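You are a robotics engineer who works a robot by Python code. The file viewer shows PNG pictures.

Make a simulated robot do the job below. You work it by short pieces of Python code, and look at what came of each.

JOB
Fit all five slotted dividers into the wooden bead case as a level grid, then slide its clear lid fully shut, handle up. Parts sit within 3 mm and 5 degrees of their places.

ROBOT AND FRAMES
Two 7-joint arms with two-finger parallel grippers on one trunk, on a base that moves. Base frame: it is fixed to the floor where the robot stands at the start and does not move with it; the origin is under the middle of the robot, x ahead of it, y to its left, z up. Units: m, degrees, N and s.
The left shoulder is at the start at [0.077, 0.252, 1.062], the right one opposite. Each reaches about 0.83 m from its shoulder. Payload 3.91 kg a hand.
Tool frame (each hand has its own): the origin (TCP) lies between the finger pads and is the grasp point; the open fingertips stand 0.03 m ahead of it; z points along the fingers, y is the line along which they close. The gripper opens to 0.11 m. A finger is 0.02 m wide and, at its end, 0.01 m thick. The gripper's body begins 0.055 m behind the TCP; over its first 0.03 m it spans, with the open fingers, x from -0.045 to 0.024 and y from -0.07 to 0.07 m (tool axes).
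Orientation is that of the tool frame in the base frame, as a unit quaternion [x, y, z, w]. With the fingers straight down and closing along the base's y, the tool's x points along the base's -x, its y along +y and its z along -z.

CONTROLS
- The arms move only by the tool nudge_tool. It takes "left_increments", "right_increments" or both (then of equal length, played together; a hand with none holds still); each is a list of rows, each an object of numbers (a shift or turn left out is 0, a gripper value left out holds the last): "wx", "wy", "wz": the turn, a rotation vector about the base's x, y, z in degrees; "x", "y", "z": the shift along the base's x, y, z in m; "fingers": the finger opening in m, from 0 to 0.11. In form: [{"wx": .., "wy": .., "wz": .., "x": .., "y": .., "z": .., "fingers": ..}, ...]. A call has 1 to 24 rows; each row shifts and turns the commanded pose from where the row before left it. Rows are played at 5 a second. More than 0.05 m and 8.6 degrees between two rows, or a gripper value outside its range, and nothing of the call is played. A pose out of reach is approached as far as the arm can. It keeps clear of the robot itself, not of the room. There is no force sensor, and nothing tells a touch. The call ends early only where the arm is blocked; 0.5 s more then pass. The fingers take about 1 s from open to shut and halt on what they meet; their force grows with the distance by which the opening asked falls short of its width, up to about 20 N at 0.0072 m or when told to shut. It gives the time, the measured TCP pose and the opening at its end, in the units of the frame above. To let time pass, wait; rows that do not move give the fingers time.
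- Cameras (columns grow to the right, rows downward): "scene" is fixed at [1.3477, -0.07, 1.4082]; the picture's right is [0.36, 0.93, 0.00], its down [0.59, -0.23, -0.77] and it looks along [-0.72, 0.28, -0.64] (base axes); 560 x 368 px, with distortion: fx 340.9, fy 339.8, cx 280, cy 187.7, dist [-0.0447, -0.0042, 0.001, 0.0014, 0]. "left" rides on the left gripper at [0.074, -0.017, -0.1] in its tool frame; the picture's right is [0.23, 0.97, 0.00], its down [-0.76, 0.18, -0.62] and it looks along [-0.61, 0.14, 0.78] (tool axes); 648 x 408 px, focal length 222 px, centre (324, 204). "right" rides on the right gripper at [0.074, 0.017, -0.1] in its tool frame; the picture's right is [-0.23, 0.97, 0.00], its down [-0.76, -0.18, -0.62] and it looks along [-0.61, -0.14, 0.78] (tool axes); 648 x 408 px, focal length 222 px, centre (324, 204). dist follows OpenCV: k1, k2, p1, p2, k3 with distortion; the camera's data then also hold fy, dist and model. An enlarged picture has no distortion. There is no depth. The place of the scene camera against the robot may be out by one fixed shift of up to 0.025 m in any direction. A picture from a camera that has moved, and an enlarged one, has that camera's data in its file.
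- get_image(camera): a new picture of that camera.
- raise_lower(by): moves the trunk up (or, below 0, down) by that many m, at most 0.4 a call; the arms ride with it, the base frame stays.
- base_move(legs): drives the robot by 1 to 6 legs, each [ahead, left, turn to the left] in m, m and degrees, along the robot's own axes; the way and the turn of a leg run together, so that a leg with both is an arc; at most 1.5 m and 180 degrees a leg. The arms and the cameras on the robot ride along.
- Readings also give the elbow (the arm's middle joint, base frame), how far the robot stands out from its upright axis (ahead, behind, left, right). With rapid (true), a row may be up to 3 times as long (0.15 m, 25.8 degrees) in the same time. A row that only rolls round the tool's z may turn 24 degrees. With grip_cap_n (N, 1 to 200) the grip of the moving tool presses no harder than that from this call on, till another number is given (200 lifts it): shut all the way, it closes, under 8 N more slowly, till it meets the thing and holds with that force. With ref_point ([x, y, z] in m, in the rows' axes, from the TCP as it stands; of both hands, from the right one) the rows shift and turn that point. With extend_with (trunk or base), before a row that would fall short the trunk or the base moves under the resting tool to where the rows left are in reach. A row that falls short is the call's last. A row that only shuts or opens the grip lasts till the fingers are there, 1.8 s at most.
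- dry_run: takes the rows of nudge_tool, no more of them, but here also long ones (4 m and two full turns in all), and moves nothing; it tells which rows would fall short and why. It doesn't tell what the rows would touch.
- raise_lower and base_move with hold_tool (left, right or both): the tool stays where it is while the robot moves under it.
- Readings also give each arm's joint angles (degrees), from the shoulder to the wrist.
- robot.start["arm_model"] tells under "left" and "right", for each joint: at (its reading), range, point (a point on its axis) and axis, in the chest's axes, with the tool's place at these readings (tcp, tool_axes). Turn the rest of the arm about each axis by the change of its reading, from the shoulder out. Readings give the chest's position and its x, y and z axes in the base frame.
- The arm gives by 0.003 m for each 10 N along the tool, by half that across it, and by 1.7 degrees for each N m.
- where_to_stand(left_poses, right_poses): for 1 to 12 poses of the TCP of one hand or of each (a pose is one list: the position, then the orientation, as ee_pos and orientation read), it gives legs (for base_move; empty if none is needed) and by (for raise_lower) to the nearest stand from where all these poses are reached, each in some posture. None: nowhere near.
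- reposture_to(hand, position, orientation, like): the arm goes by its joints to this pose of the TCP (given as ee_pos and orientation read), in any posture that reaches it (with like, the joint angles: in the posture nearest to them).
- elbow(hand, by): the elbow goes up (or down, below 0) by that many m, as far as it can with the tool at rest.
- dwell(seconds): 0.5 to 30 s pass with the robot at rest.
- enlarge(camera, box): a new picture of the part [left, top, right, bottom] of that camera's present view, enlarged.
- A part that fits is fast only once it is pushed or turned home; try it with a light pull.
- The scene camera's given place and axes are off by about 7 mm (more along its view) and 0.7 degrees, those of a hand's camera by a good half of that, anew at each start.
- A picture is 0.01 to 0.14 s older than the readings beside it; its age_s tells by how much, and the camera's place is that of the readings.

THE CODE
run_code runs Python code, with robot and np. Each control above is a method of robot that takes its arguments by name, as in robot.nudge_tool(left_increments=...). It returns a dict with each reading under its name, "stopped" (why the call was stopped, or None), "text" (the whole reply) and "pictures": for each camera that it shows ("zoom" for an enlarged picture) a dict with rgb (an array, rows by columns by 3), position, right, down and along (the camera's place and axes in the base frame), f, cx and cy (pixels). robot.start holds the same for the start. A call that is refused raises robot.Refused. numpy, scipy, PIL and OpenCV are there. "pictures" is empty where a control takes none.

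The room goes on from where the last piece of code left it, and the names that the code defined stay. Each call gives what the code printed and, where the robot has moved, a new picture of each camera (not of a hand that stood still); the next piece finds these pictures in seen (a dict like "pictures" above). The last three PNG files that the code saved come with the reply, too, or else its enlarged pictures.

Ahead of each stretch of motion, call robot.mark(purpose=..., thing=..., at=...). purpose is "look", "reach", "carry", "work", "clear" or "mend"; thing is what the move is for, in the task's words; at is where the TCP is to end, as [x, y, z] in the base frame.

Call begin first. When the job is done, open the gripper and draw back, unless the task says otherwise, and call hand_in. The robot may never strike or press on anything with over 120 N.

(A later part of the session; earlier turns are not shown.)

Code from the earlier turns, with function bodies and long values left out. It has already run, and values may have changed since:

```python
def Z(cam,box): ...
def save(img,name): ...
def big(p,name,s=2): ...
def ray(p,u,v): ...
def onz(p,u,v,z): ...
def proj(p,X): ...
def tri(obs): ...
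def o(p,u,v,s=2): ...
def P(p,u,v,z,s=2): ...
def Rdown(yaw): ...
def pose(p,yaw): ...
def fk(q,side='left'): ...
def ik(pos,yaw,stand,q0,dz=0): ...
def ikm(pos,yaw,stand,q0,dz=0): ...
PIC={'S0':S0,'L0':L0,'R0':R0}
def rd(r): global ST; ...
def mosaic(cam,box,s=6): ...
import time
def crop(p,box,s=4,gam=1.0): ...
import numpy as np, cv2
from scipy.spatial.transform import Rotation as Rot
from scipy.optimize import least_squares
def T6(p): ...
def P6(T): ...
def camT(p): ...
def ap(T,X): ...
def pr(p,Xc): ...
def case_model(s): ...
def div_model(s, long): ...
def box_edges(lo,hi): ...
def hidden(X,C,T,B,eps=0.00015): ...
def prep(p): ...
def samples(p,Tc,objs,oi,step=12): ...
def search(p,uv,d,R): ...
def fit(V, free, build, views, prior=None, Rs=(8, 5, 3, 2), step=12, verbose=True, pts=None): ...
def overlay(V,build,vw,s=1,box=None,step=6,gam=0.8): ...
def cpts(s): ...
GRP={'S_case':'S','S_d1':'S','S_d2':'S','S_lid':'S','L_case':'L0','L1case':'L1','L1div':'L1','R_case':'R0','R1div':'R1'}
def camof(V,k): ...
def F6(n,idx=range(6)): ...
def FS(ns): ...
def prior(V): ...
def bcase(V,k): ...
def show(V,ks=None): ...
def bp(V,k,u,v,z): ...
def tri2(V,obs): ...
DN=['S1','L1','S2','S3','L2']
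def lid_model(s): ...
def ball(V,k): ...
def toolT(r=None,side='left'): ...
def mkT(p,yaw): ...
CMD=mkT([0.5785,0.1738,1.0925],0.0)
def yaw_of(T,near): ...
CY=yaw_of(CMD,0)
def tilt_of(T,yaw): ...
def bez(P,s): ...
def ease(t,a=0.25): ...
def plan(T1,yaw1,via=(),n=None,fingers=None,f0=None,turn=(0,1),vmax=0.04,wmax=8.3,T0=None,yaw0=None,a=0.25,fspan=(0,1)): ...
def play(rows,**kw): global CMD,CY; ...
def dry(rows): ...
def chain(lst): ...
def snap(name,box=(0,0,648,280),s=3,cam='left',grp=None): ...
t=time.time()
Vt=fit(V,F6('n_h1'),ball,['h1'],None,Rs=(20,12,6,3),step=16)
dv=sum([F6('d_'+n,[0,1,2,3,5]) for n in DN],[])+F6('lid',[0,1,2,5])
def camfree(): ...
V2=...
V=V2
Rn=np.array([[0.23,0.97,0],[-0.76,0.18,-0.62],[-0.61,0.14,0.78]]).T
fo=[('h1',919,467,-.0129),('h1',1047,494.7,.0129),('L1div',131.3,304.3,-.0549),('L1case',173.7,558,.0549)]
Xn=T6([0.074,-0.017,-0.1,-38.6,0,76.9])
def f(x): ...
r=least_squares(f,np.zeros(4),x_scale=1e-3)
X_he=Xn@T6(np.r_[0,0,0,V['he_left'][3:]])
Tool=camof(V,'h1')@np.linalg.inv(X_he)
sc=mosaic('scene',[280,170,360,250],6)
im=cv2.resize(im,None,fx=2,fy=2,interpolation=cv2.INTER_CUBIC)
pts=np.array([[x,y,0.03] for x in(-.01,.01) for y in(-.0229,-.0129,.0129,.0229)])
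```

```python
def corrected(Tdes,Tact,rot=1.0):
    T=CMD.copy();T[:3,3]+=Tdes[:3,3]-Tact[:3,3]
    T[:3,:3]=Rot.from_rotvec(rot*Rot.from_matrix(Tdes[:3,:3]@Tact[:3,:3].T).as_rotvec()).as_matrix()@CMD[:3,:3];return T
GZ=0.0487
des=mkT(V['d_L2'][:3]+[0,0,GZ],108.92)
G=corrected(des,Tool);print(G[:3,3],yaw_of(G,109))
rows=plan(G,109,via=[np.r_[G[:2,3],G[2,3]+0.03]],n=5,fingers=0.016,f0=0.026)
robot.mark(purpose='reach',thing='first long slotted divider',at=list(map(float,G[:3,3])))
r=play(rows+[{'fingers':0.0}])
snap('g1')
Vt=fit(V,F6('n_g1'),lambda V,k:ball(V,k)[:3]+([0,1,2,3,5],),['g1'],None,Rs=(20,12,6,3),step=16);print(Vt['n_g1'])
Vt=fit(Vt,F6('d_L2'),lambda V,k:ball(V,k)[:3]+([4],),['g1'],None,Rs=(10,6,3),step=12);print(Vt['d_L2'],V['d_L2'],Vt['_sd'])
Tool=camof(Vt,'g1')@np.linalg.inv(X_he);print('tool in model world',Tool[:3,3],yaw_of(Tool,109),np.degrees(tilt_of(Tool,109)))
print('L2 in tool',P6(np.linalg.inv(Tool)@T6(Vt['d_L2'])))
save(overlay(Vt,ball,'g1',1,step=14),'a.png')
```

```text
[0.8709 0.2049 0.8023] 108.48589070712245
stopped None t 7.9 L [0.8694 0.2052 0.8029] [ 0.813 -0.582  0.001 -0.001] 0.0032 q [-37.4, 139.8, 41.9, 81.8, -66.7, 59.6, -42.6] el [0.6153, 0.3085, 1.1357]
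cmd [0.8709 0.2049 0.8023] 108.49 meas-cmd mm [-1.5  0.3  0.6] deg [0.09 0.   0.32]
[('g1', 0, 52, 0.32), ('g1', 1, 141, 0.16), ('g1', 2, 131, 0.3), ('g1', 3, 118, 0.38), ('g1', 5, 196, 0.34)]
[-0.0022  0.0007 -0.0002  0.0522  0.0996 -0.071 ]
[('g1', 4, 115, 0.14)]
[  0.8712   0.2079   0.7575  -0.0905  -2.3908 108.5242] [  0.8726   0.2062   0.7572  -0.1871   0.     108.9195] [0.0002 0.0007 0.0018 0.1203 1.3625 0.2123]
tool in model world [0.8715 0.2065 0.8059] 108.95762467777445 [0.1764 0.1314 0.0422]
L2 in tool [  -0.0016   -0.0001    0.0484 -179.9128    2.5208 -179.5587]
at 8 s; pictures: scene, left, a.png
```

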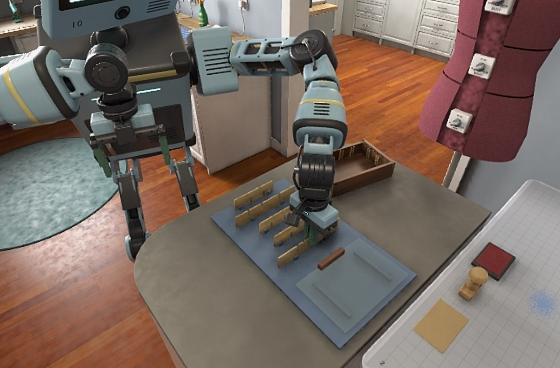

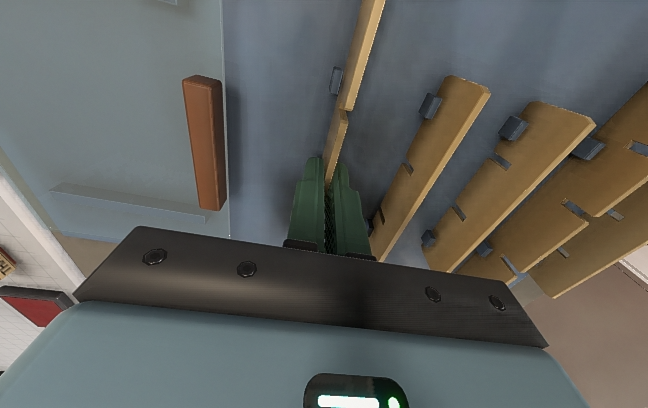

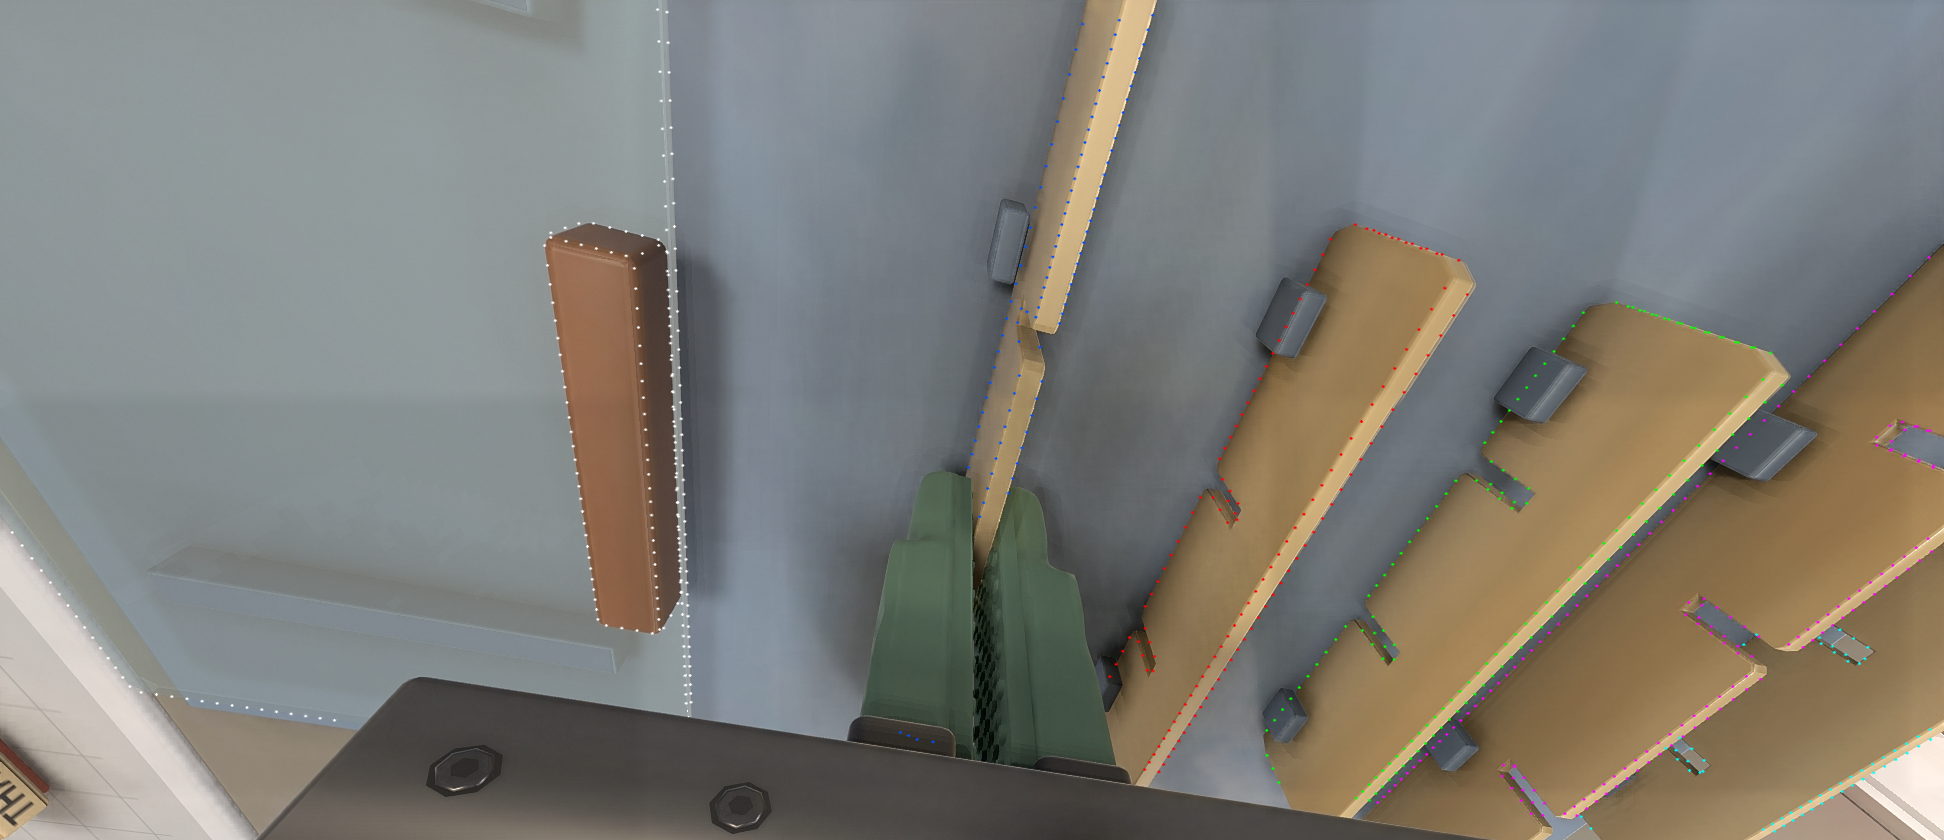

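```python
V['n_g1']=Vt['n_g1'];del GRP['g1'];GRP['g1']='g1'
def held_fit(V,name,view,pri,sig=(0.0003,0.001,0.0003,1,0.2,1)):
    # pose of a held divider in the tool frame, from the hand camera
    W=dict(V);W['grip']=np.zeros(6);mod=div_model(V,name[0]=='L')
    def b(W,k):
        Tc=camof(W,k);return PIC[k],Tc,[(Tc@np.linalg.inv(X_he)@pri@T6(W['grip']),)+mod],[0]
    W=fit(W,F6('grip'),b,[view],lambda W:W['grip']/np.array(sig)*1.0,Rs=(8,4,2),step=10);print('grip change',W['grip']*[1e3,1e3,1e3,1,1,1])
    return pri@T6(W['grip'])
GRIP=held_fit(V,'L2','g1',np.linalg.inv(Tool)@T6(V['d_L2']));print(P6(GRIP))
def slot(V,name,lift=0):
    Tc=T6(V['case'])
    if name in('L1','L2'): return Tc@T6([V['u2'] if name=='L2' else V['u1'],0,V['tf']+lift,0,0,90])
    return Tc@T6([0,V[SLOT[name]],V['tf']+lift,0,0,0])
HL=0.0615
des=slot(V,'L2',HL)@np.linalg.inv(GRIP)
H=corrected(des,Tool);print(H[:3,3],yaw_of(H,96),np.degrees(tilt_of(H,yaw_of(H,96))))
p0=CMD[:3,3].copy();p1=H[:3,3]
rows=plan(H,96,via=[p0+[0,0,0.07],p0+[0,0,0.12],p0+[0,0,0.11],p1+[0,0,0.05],p1+[0,0,0.03]],turn=(0.3,0.9),n=18)
c=p0.copy()
for w in rows: c=c+[w['x'],w['y'],w['z']];print((c-p0).round(4),round(w['wz'],1))
dry(rows)
```

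```text
[('g1', 0, 136, 0.23)]
grip change [ 0.3283  0.8778 -0.0474  0.1553  0.0111  0.0106]
[   0.0002    0.        0.0487 -179.8553    0.1201 -179.972 ]
[0.6402 0.4563 0.8633] 95.40444409998956 [ 0.1013  0.1037 -0.0001]
[-0.      0.      0.0019] 0.0
[-0.      0.      0.0077] 0.0
[-0.      0.      0.0169] 0.0
[-0.0001  0.0001  0.0292] 0.0
[-0.0005  0.0006  0.0436] 0.0
[-0.002   0.0022  0.0591] 0.0
[-0.0057  0.0062  0.0731] 0.0
[-0.0125  0.0136  0.0843] -0.2
[-0.0231  0.0252  0.0928] -0.6
[-0.0379  0.0413  0.0988] -1.0
[-0.0568  0.0619  0.1026] -1.1
[-0.0793  0.0864  0.1046] -1.1
[-0.1045  0.1138  0.1048] -1.1
[-0.1309  0.1426  0.1036] -1.1
[-0.157  0.171  0.101] -1.1
[-0.181   0.1972  0.0973] -1.1
[-0.2012  0.2192  0.0923] -1.1
[-0.2164  0.2357  0.0862] -1.1
[-0.2253  0.2454  0.0796] -1.1
[-0.2291  0.2497  0.0734] -1.0
[-0.2304  0.2511  0.0682] -0.5
[-0.2307  0.2514  0.0643] -0.1
[-0.2307  0.2514  0.0618] 0.0
[-0.2307  0.2514  0.061 ] 0.0
every row is in reach
at 8 s; pictures: scene
```

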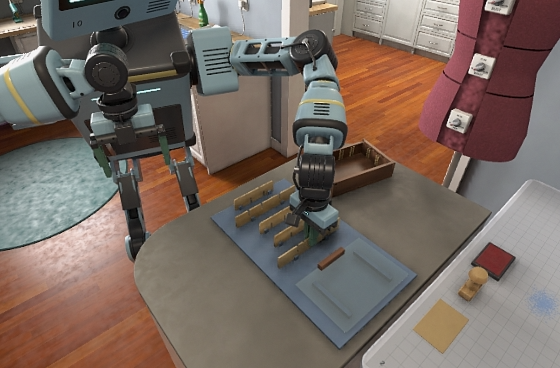

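```python
robot.mark(purpose='carry',thing='first long slotted divider into the bead case',at=list(map(float,H[:3,3]-[0,0,HL])))
r=play(rows)
snap('p1');snap('p1s',box=(298,120,402,200),s=5,cam='scene')
PLACED={}
def bhold(name):
    def b(W,k):
        mL=div_model(W,True);mS=div_model(W,False)
        objs=[(T6(W['case']),)+case_model(W),(HELD0@T6(W['held']),)+(mL if name[0]=='L' else mS)]
        for n in PLACED: objs.append((slot(W,n)@T6(W['pl_'+n]),)+(mL if n[0]=='L' else mS))
        return PIC[k],camof(W,k),objs,FI
    return b
V['held']=np.zeros(6);HELD0=slot(V,'L2',HL);FI=[0]
Vt=fit(V,F6('n_p1'),bhold('L2'),['p1'],None,Rs=(20,12,6,3,2),step=12);print(Vt['n_p1'])
Tool=camof(Vt,'p1')@np.linalg.inv(X_he);HELD0=Tool@GRIP
print('held vs slot',P6(np.linalg.inv(slot(Vt,'L2'))@HELD0)*[1e3,1e3,1e3,1,1,1])
save(overlay(Vt,bhold('L2'),'p1',1,step=14),'a.png');save(overlay(Vt,bhold('L2'),'p1s',2.5,step=8),'b.png')
```

```text
stopped None t 13.3 L [0.6406 0.4563 0.8635] [ 0.74  -0.673  0.003  0.   ] 0.0001 q [3.0, 72.7, 41.8, 103.1, -102.3, 104.1, -83.2] el [0.3376, 0.4324, 0.9834]
cmd [0.6402 0.4563 0.8633] 95.4 meas-cmd mm [0.4 0.  0.2] deg [-0.14 -0.14  0.02]
[('p1', 0, 534, 0.41)]
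[ 0.0004  0.0007  0.0002  0.184   0.0489 -0.3042]
held vs slot [-0.433   0.2142 61.7675 -0.2095  0.1975 -0.2533]
at 13 s; pictures: scene, left, a.png, b.png
```

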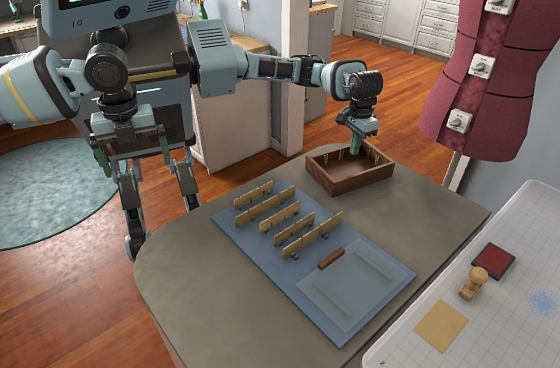

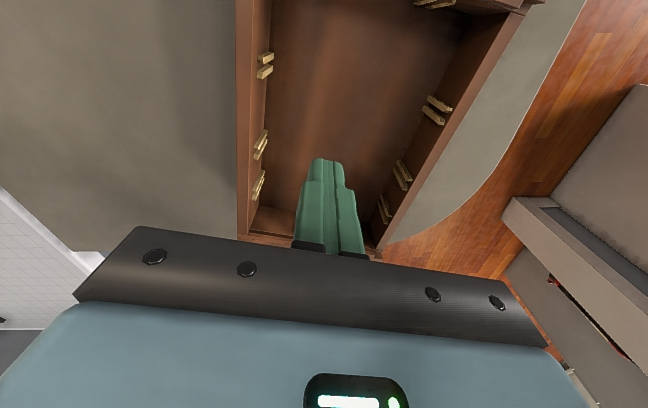

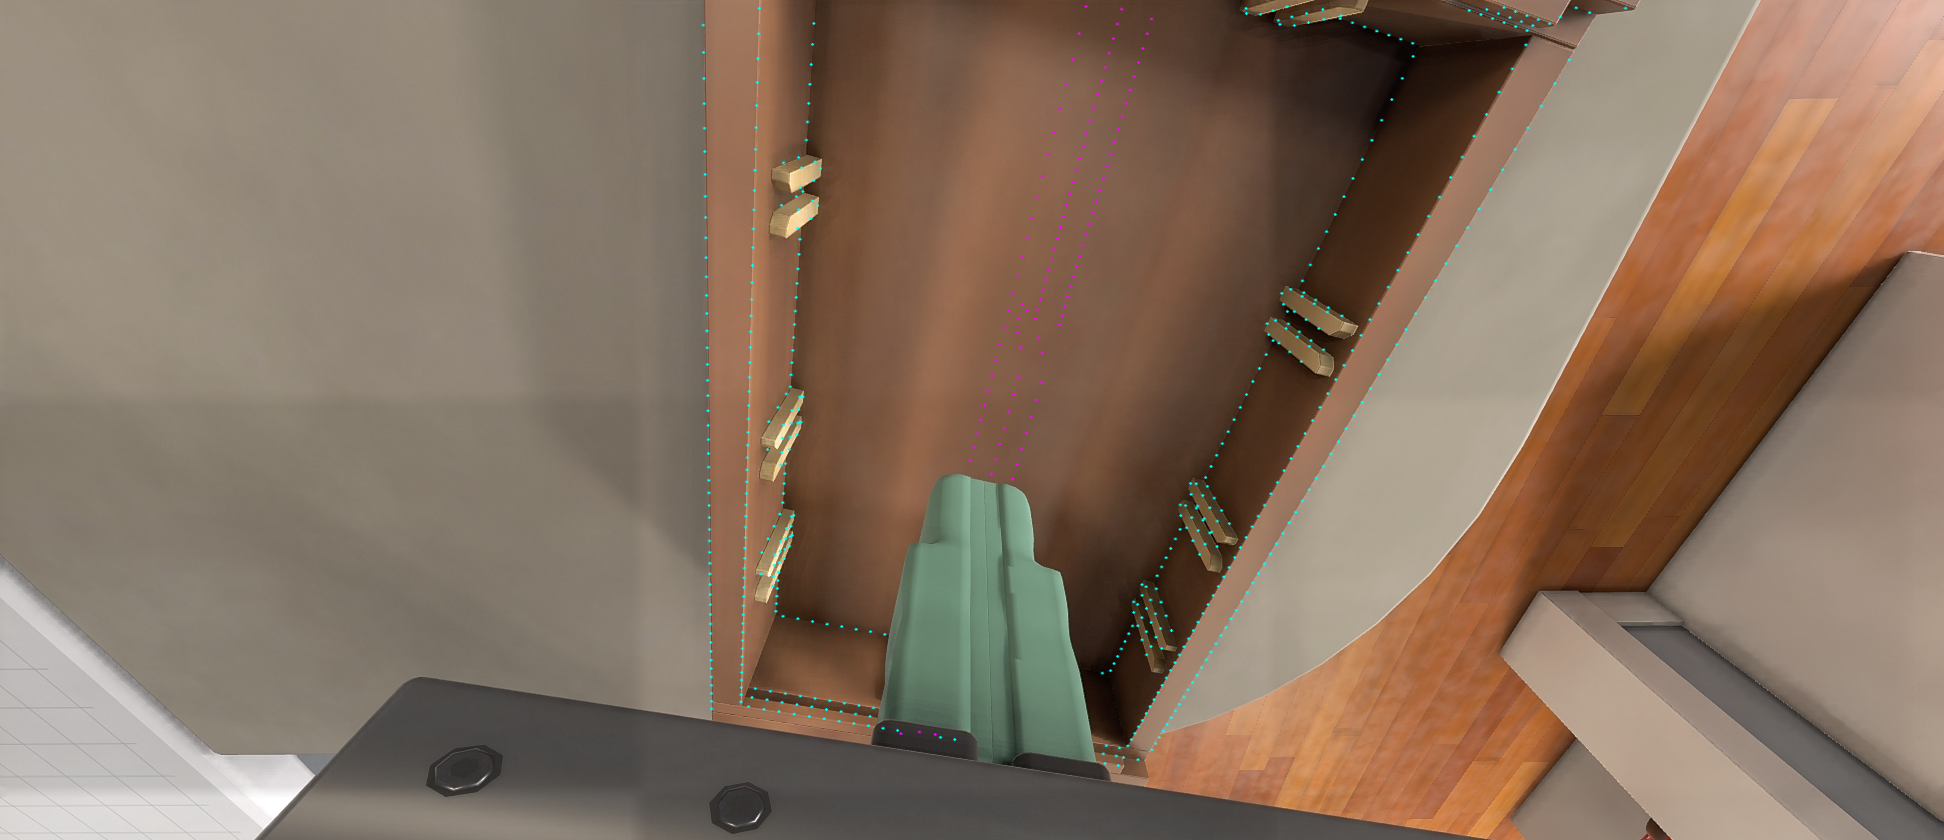

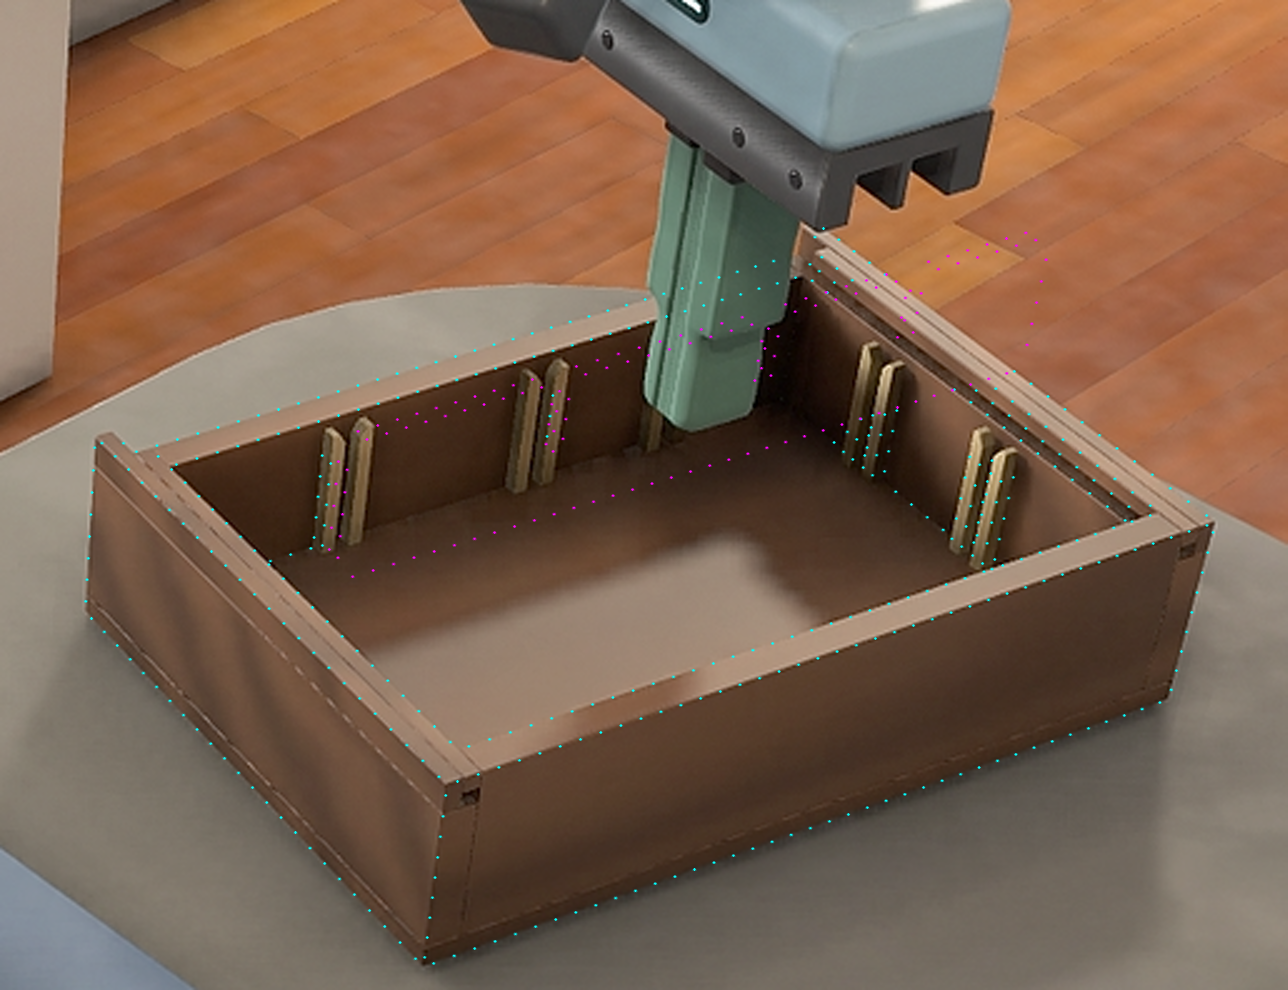

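```python
print(r['text'])
snap('m1s',box=(225,170,365,285),s=6,cam='scene')
snap('m1r',box=(440,20,648,200),s=5,cam='right',grp='R2')
save(cv2.resize(PIC['m1s']['rgb'],None,fx=1.8,fy=1.8,interpolation=cv2.INTER_CUBIC),'a.png');save(overlay(V,ball,'m1s',1.8,step=8),'b.png');save(overlay(V,ball,'m1r',1.4,step=14),'c.png')
```

```text
clock: 13.3
left_ee_pos: [0.6406, 0.4563, 0.8635]
left_orientation: [0.74, -0.673, 0.003, 0.0]
left_grip_width: 0.0001
left_joint angles: [3.0, 72.7, 41.8, 103.1, -102.3, 104.1, -83.2]
left_elbow: [0.3376, 0.4324, 0.9834]
right_ee_pos: [0.7146, -0.1398, 1.013]
right_orientation: [0.0, 1.0, 0.0, 0.0]
right_grip_width: 0.1097
right_joint angles: [136.1, 13.5, -81.5, 99.9, -74.4, 98.9, -91.3]
right_elbow: [0.6783, -0.4417, 1.1479]
left joints allow a turn about the tool's z of: [90.0, -250.0]
trunk travel left (down, up): [-0.325, 0.189]
robot x, y, heading: [0.2833, -0.1445, -0.0]
stands out: [0.487, 0.311, 0.66, 0.358]
chest position: [0.342, -0.1409, 1.0752]
chest axes: [[0.8468, 0.0, -0.5319], [0.0, 1.0, 0.0], [0.5319, -0.0001, 0.8468]]
at 13 s; pictures: a.png, b.png, c.png
```

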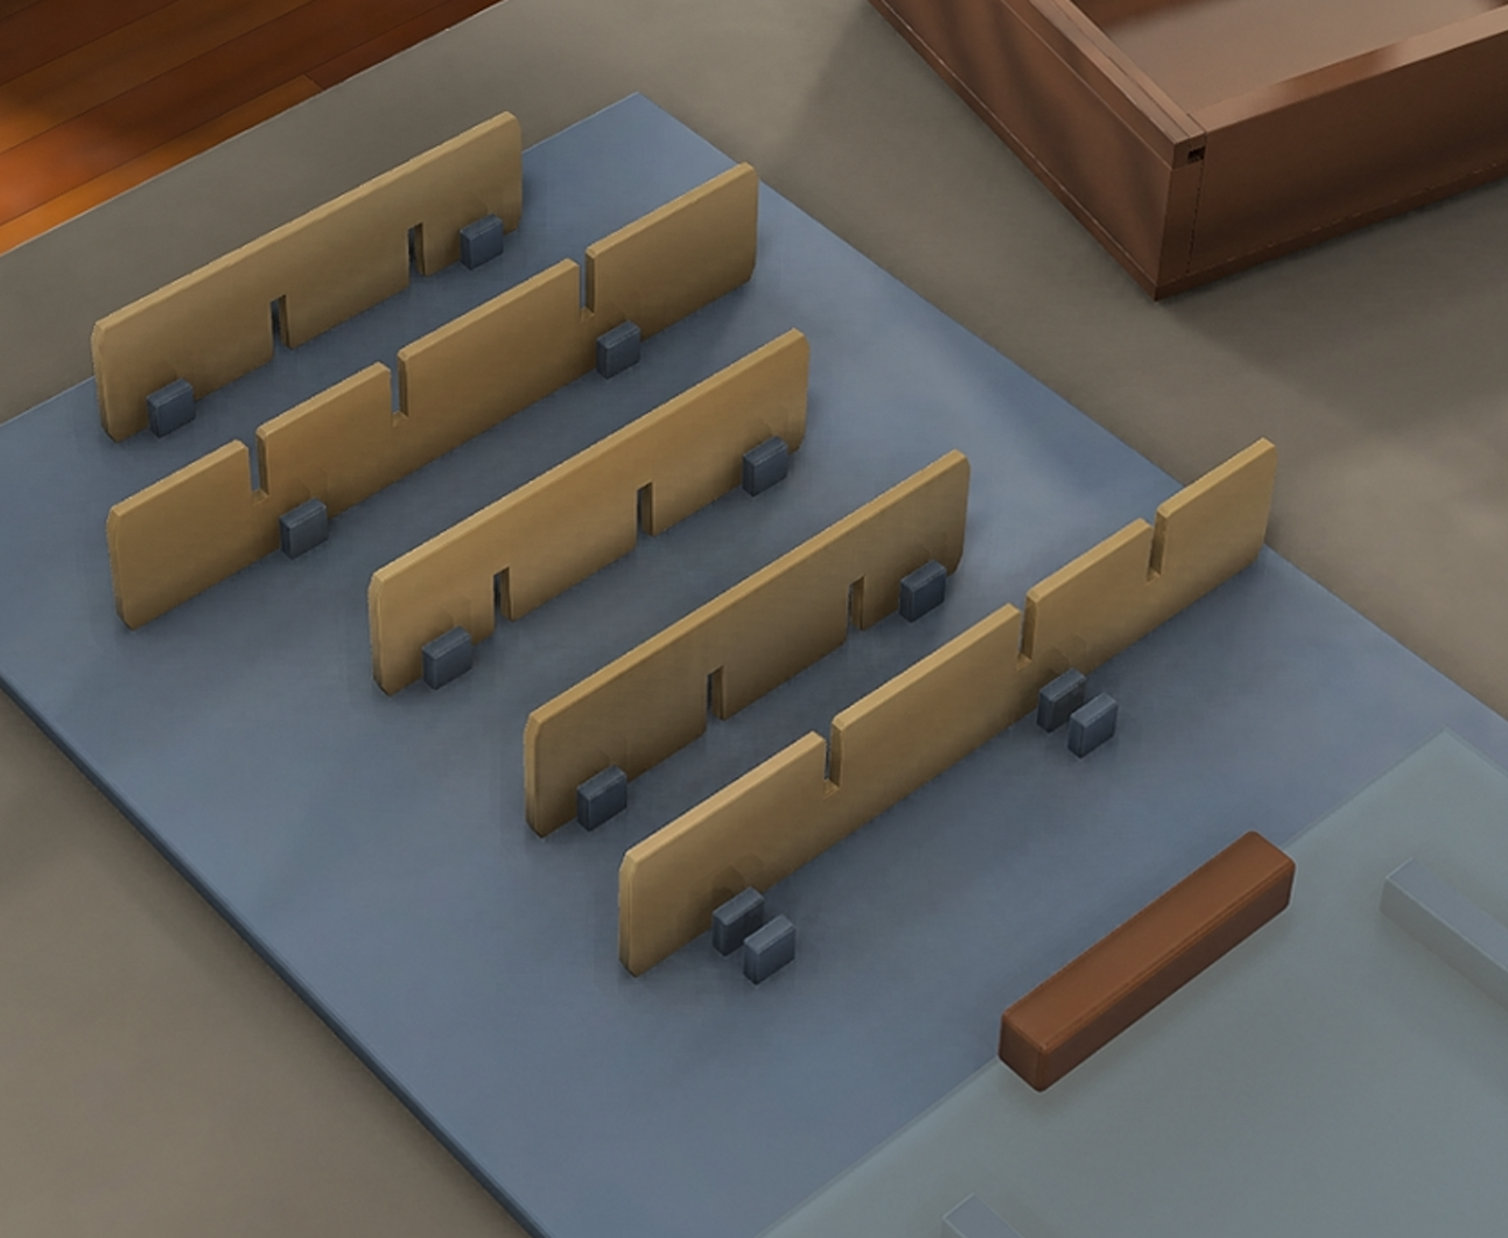

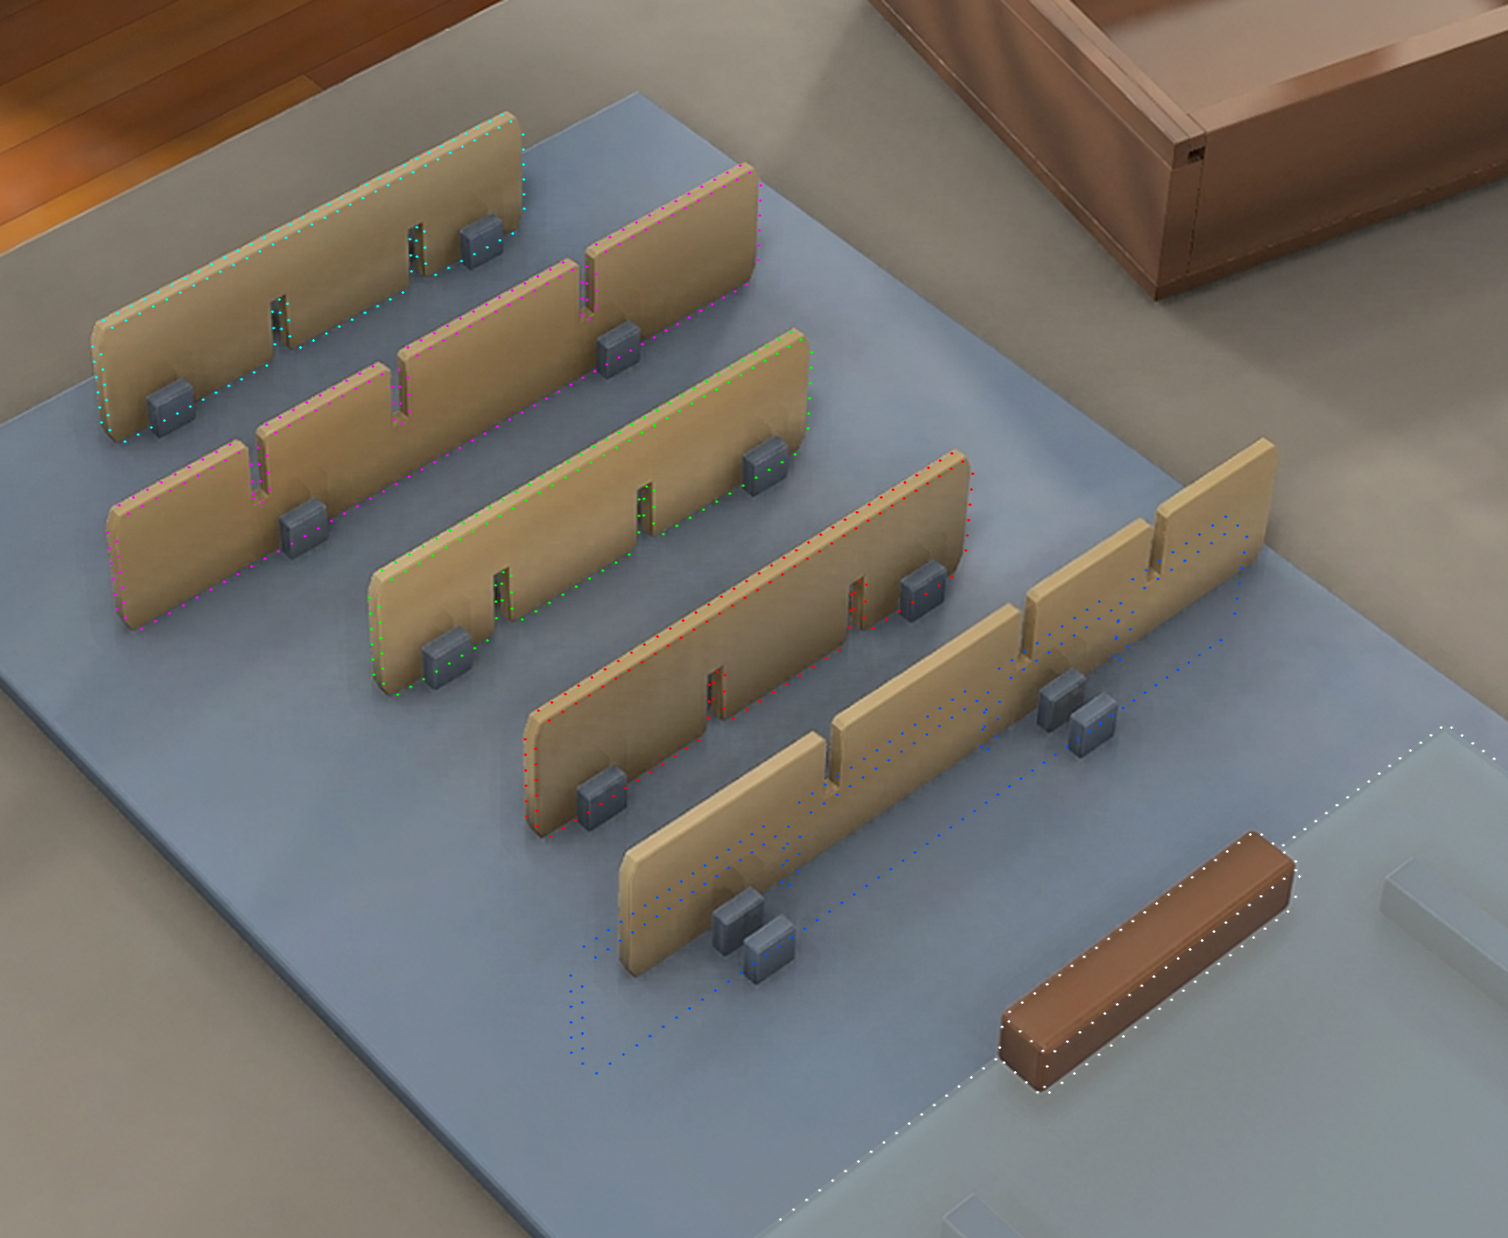

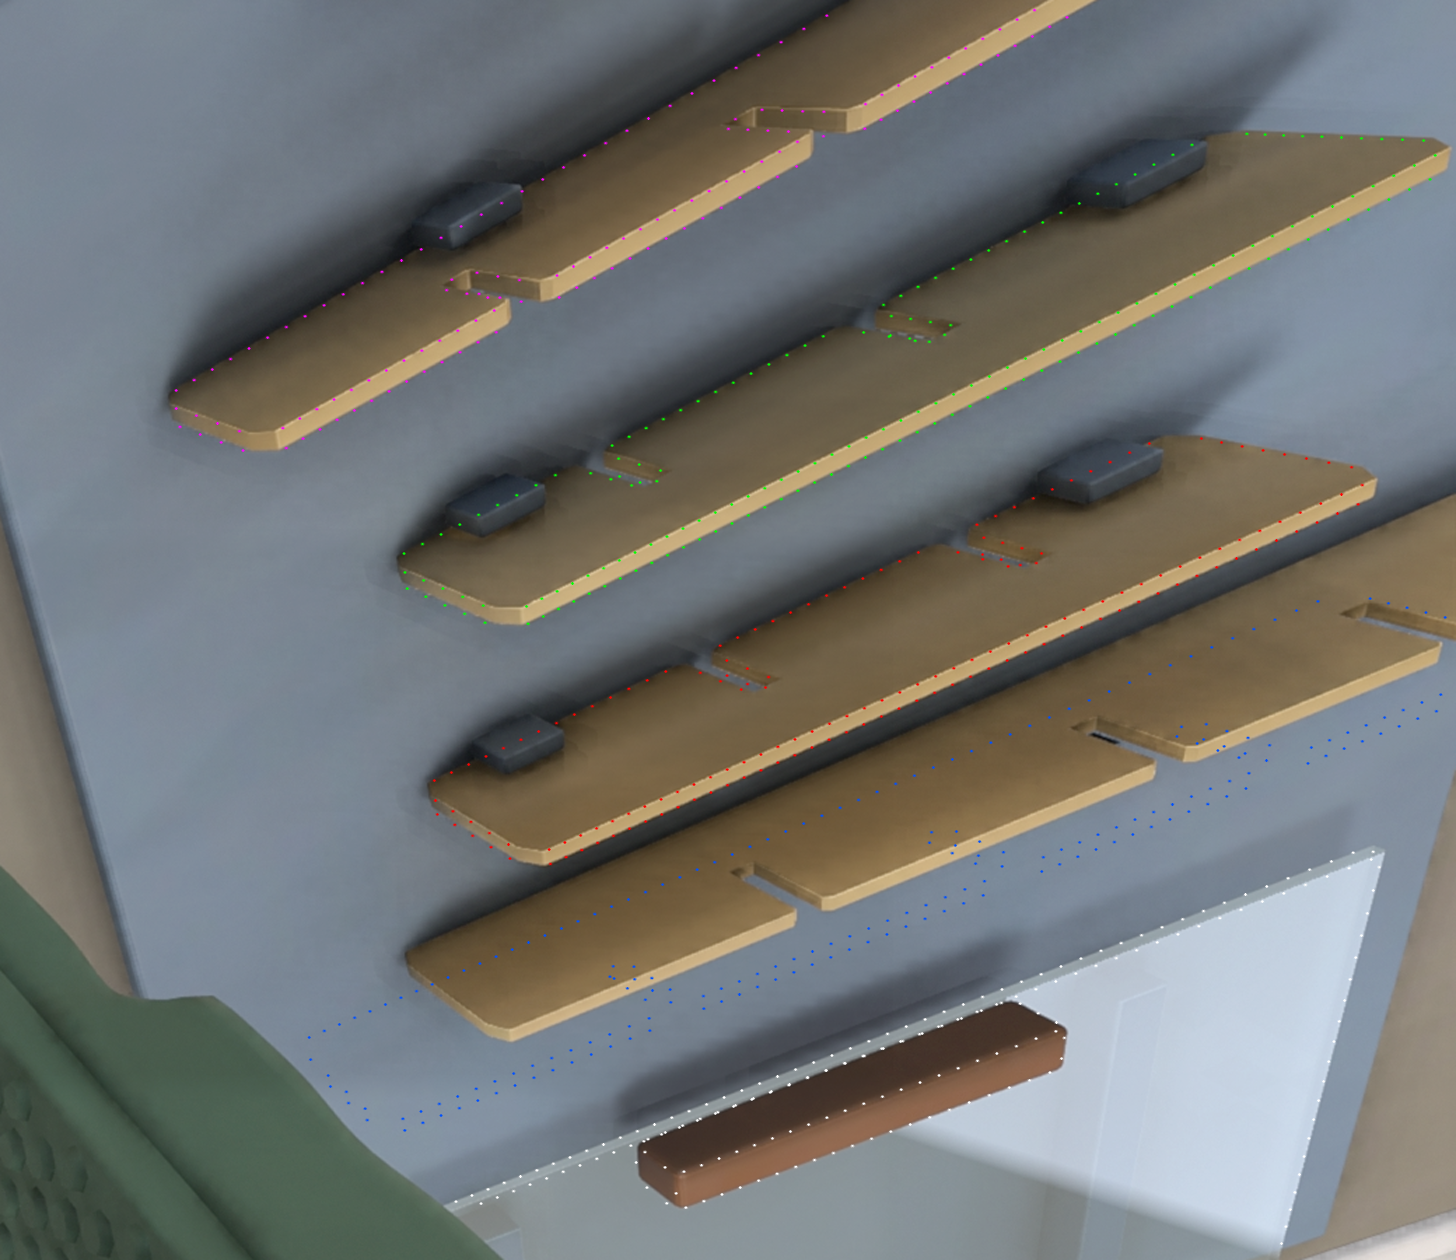

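```python
V['n_p1']=Vt['n_p1']
old=V['d_L2'].copy()
A,ea=tri2(V,[('m1s',629/1.8,856/1.8),('m1r',512/1.4,1034/1.4)]);print(A,ea)
B=bp(V,'m1s',1267/1.8,441/1.8,A[2]);print(B)
W=dict(V);W['d_L2']=np.r_[(A+B)[:2]/2,old[2],0,0,np.degrees(np.arctan2(*(B-A)[1::-1]))]
W=fit(W,F6('d_L2',[0,1,3,5])+F6('n_R2')+F6('he_scene',[3,4]),ball,['m1s','m1r'],None,Rs=(8,5,3,2),step=12)
print(W['d_L2'],P6(np.linalg.inv(T6(old))@T6(W['d_L2']))*[1e3,1e3,1e3,1,1,1],W['he_scene']-V['he_scene'])
save(overlay(W,ball,'m1s',1.8,step=8),'b.png')
# is the scene picture shifted against the earlier ones?
W2=dict(V);FI=[0];W2=fit(W2,F6('he_scene',[3,4]),bhold('L2'),['p1s'],None,Rs=(4,2));print(W2['he_scene']-V['he_scene'])
W2=dict(V);W2=fit(W2,F6('he_scene',[3,4]),bcase,['S_case'],None,Rs=(4,2));print(W2['he_scene']-V['he_scene'])
W2=dict(V);W2=fit(W2,F6('he_scene',[3,4]),ball,['S_d1'],None,Rs=(4,2));print(W2['he_scene']-V['he_scene'])
```

```text
[0.884  0.1289 0.7971] [0.0005 0.0005]
[0.8192 0.3222 0.7971]
[('m1s', 0, 86, 0.12), ('m1s', 1, 121, 0.14), ('m1s', 2, 86, 0.13), ('m1s', 3, 88, 0.07), ('m1s', 4, 126, 0.14), ('m1s', 5, 70, 0.59), ('m1r', 1, 155, 0.29), ('m1r', 2, 211, 0.16), ('m1r', 3, 189, 0.22), ('m1r', 4, 218, 0.32), ('m1r', 5, 215, 0.18)]
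[  0.8523   0.226    0.7572  -0.1903   0.     108.5916] [25.3657 12.7459  0.0416 -0.0032  0.0011 -0.328 ] [ 0.      0.      0.     -0.0218  0.0297  0.    ]
[('p1s', 0, 258, 0.22)]
[ 0.      0.      0.     -0.0028  0.0055  0.    ]
[('S_case', 0, 385, 0.22)]
[ 0.      0.      0.      0.0002 -0.0002  0.    ]
[('S_d1', 0, 81, 0.09), ('S_d1', 1, 116, 0.11), ('S_d1', 2, 84, 0.17), ('S_d1', 3, 72, 0.11), ('S_d1', 4, 19, 0.11)]
[ 0.      0.      0.     -0.0019 -0.0011  0.    ]
at 13 s; pictures: b.png
```

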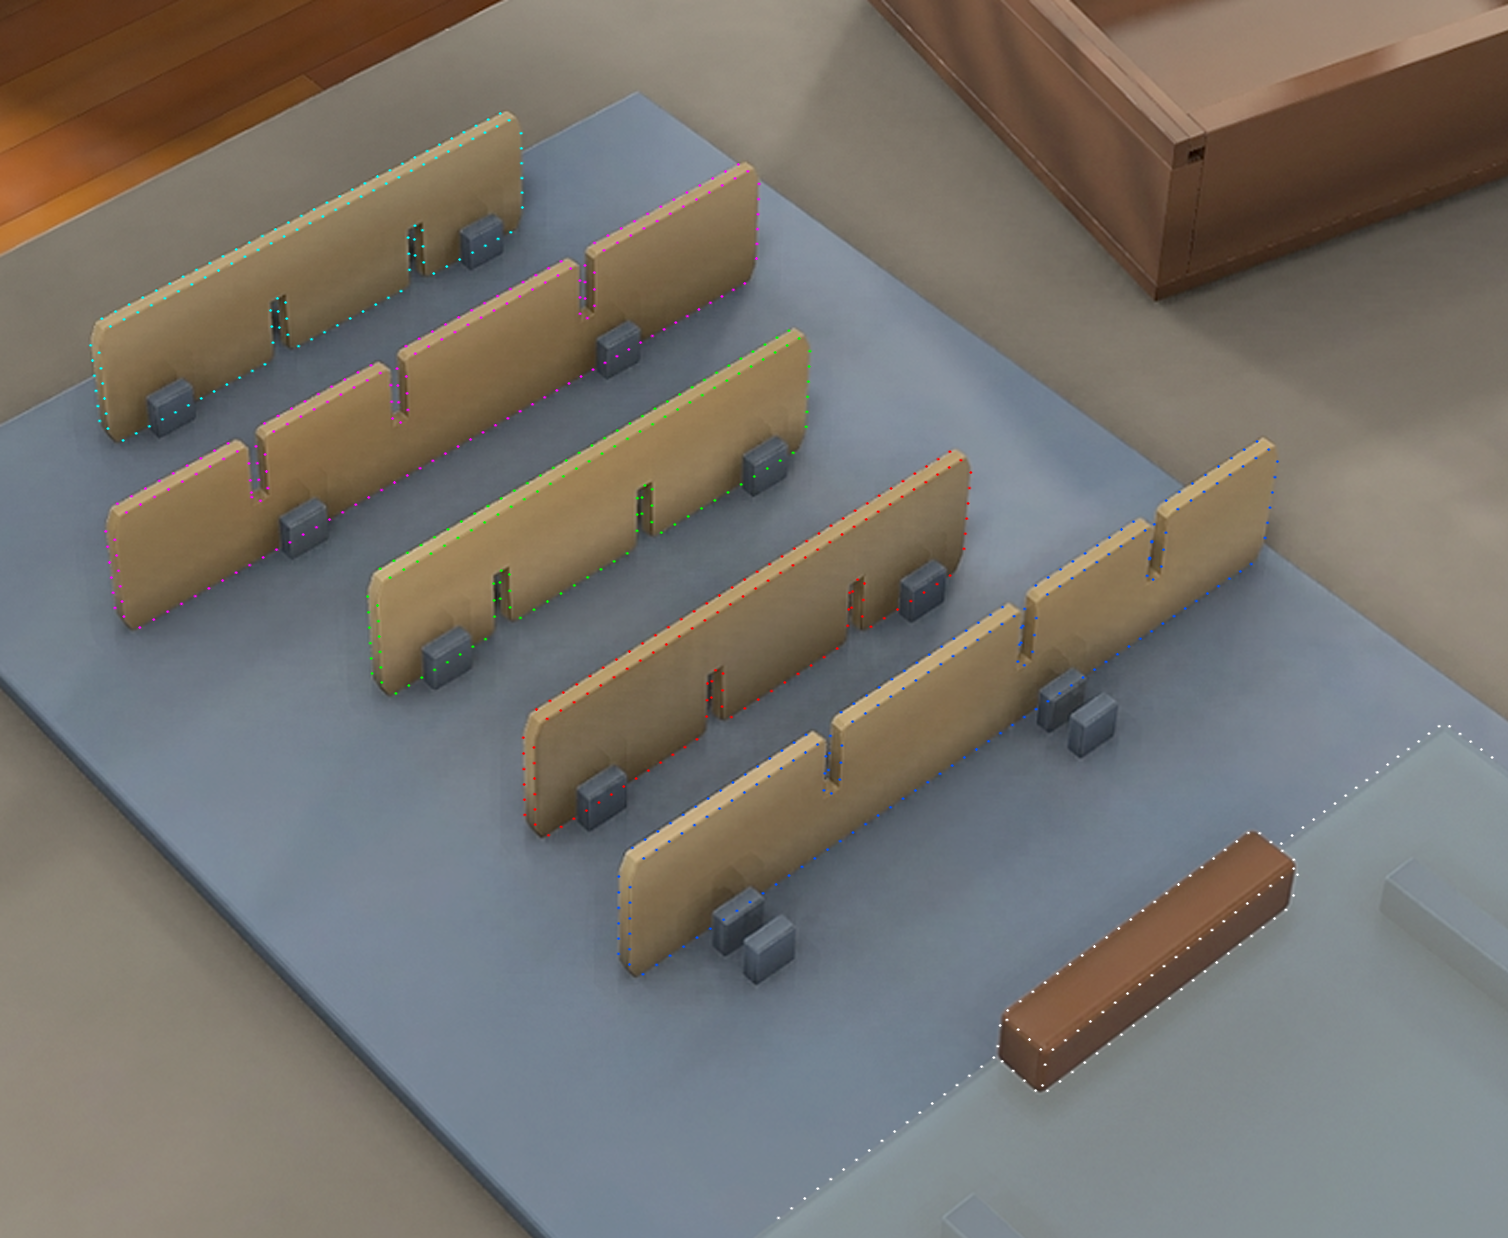

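```python
PRE={'d_L2':old}
V['d_L2']=W['d_L2'];V['n_R2']=W['n_R2']
FI=[0];Tool=camof(V,'p1')@np.linalg.inv(X_he);print(Tool[:3,3]-CMD[:3,3],yaw_of(Tool,96)-CY)
des=mkT(np.r_[V['d_L2'][:2],0.841],108.6)
H=mkT(des[:3,3]-[0.0008,0.0014,0.0036],108.6-0.3)
p0=CMD[:3,3].copy();p1=H[:3,3]
rows=plan(H,109,via=[p0+[0.03,-0.03,0.02],p1+[-0.01,0.01,0.05]],fingers=0.02,f0=0.004,fspan=(0,0.4),n=12)
print(len(rows))
robot.mark(purpose='mend',thing='long slotted divider that slipped back onto the mat',at=list(map(float,p1-[0,0,0.048])))
r=play(rows)
def look_pick(tag,name,others):
    global V,Tool
    snap(tag,box=(112,0,540,270))
    idx=[DN.index(n) for n in others]+[5]
    def b(W,k):
        p,Tc,objs,_=ball(W,k)
        objs=[o if (i==5 or DN[i] in others) else (T6([0,0,-5,0,0,0]),o[1],o[2]) for i,o in enumerate(objs)]
        return p,Tc,objs,idx
    V=fit(V,F6('n_'+tag),b,[tag],None,Rs=(20,12,6,3,2),step=14);print('n',V['n_'+tag])
    Tool=camof(V,tag)@np.linalg.inv(X_he)
    print('tool',Tool[:3,3],'-cmd',(Tool[:3,3]-CMD[:3,3])*1e3,'yaw',yaw_of(Tool,CY),yaw_of(Tool,CY)-CY,np.degrees(tilt_of(Tool,yaw_of(Tool,CY))))
    if name: print(name,'in tool',P6(np.linalg.inv(Tool)@T6(V['d_'+name]))*[1e3,1e3,1e3,1,1,1])
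    save(overlay(V,b,tag,1,step=14),'a.png')
look_pick('h2','L2',DN)
```

```text
[0.0002 0.0013 0.0038] 0.2179978838828447
15
stopped None t 16.8 L [0.8512 0.225  0.8376] [ 0.81  -0.586  0.    -0.001] 0.0199 q [-29.3, 136.4, 37.6, 87.0, -65.2, 61.6, -44.3] el [0.5954, 0.3283, 1.1649]
cmd [0.8515 0.2246 0.8374] 108.3 meas-cmd mm [-0.3  0.4  0.2] deg [ 0.09 -0.07 -0.07]
[('h2', 0, 11, 0.33), ('h2', 1, 98, 0.08), ('h2', 2, 138, 0.21), ('h2', 3, 126, 0.2), ('h2', 4, 143, 0.28), ('h2', 5, 219, 0.24)]
n [-0.0025  0.0001 -0.0005 -0.0277  0.0944 -0.0681]
tool [0.8532 0.2263 0.8425] -cmd [1.6275 1.6306 5.0702] yaw 108.35602619295614 0.0560261929561392 [ 0.0941 -0.0644  0.0001]
L2 in tool [  0.054    0.9981  85.2539 179.9041  -0.064  179.7644]
at 17 s; pictures: scene, left, a.png
```

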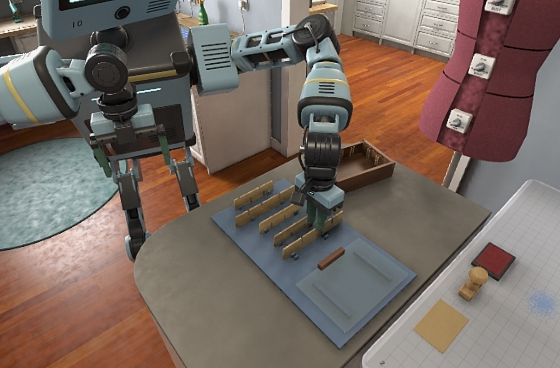

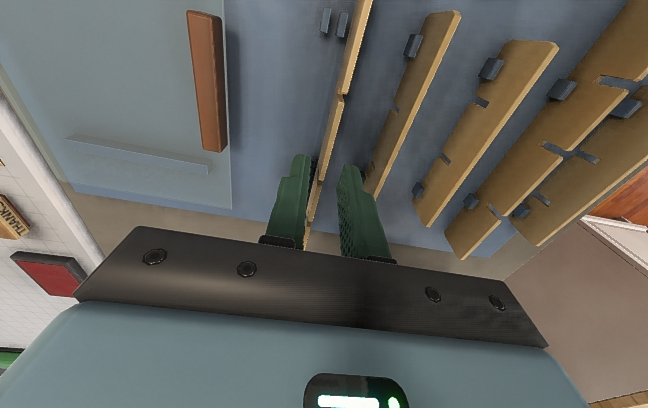

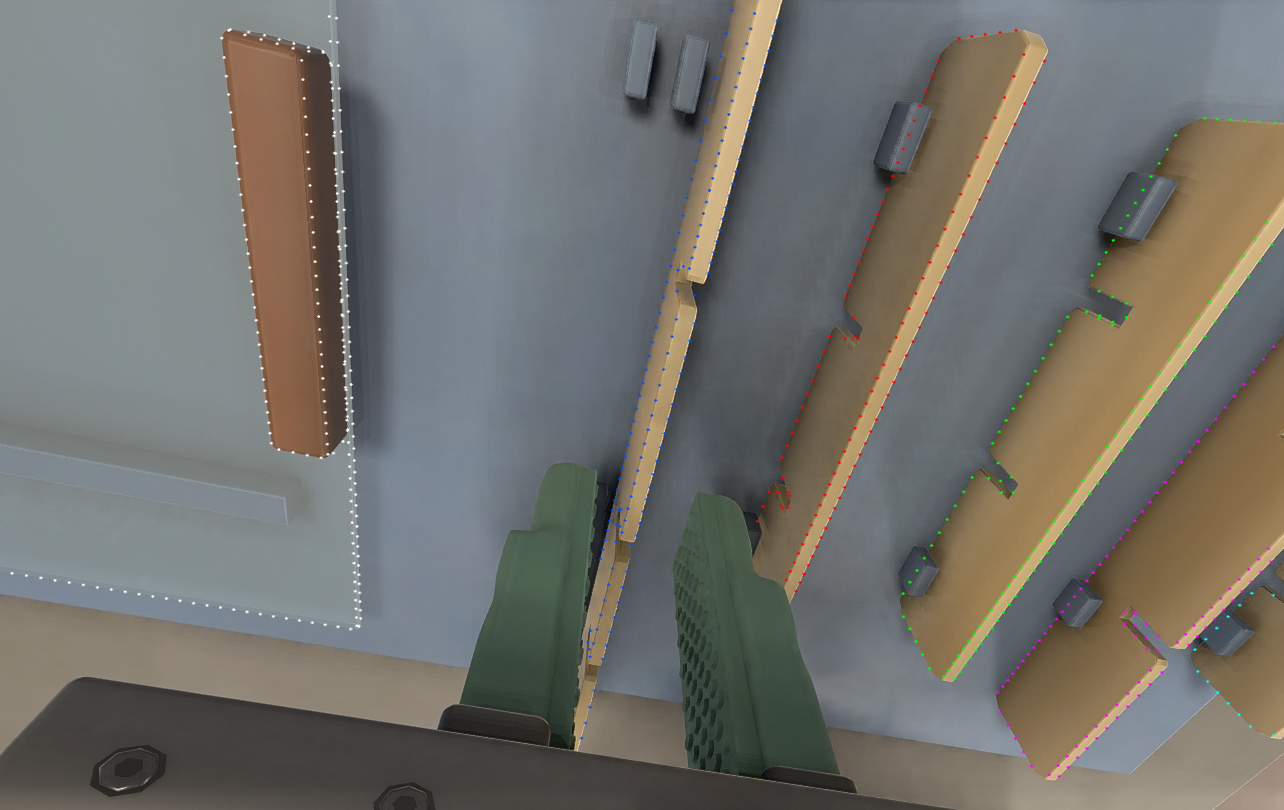

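```python
print('clip',ap(np.linalg.inv(T6(V['d_L2'])),bp(V,'h2',692,72,0.769)[None]))
GZ=0.036
des=mkT(V['d_L2'][:3]+[0,0,GZ],108.59)
G=corrected(des,Tool);print(G[:3,3],yaw_of(G,109))
rows=plan(G,109,via=[np.r_[G[:2,3],G[2,3]+0.035]],n=5,fingers=0.014,f0=0.02)
r=play(rows+[{'fingers':0.0}])
look_pick('g2','L2',['S1','L1','S2','S3'])
GRIP=held_fit(V,'L2','g2',np.linalg.inv(Tool)@T6(V['d_L2']));print(P6(GRIP))
snap('g2s',box=(272,195,362,272),s=5,cam='scene');save(overlay(V,ball,'g2s',3,step=8),'b.png')
```

```text
clip [[-0.0777 -0.0078  0.0118]]
[0.8507 0.2244 0.7881] 108.53407959565891
stopped None t 18.6 L [0.8513 0.2257 0.7884] [ 0.812 -0.584 -0.001 -0.001] 0.0037 q [-35.3, 137.9, 36.6, 85.1, -66.4, 55.8, -43.8] el [0.6062, 0.3204, 1.139]
cmd [0.8507 0.2244 0.7881] 108.53 meas-cmd mm [0.6 1.3 0.3] deg [ 0.25 -0.04  0.02]
[('g2', 1, 38, 1.41), ('g2', 2, 112, 0.26), ('g2', 3, 180, 0.3), ('g2', 5, 216, 0.45)]
n [-0.0006  0.0001 -0.0007 -0.0268  0.1432 -0.0679]
tool [0.8531 0.2267 0.7916] -cmd [2.4324 2.279  3.4559] yaw 108.63835927876255 0.10427968310362701 [ 0.0668 -0.0926  0.0001]
L2 in tool [   0.4128    1.0099   34.384   179.8763   -0.0927 -179.9533]
[('g2', 0, 139, 0.29)]
grip change [ 0.3491 -1.0447  0.002   0.0534  0.0771  0.151 ]
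[  0.0001  -0.       0.0344 179.93    -0.1701 179.8959]
at 19 s; pictures: scene, left, a.png, b.png
```

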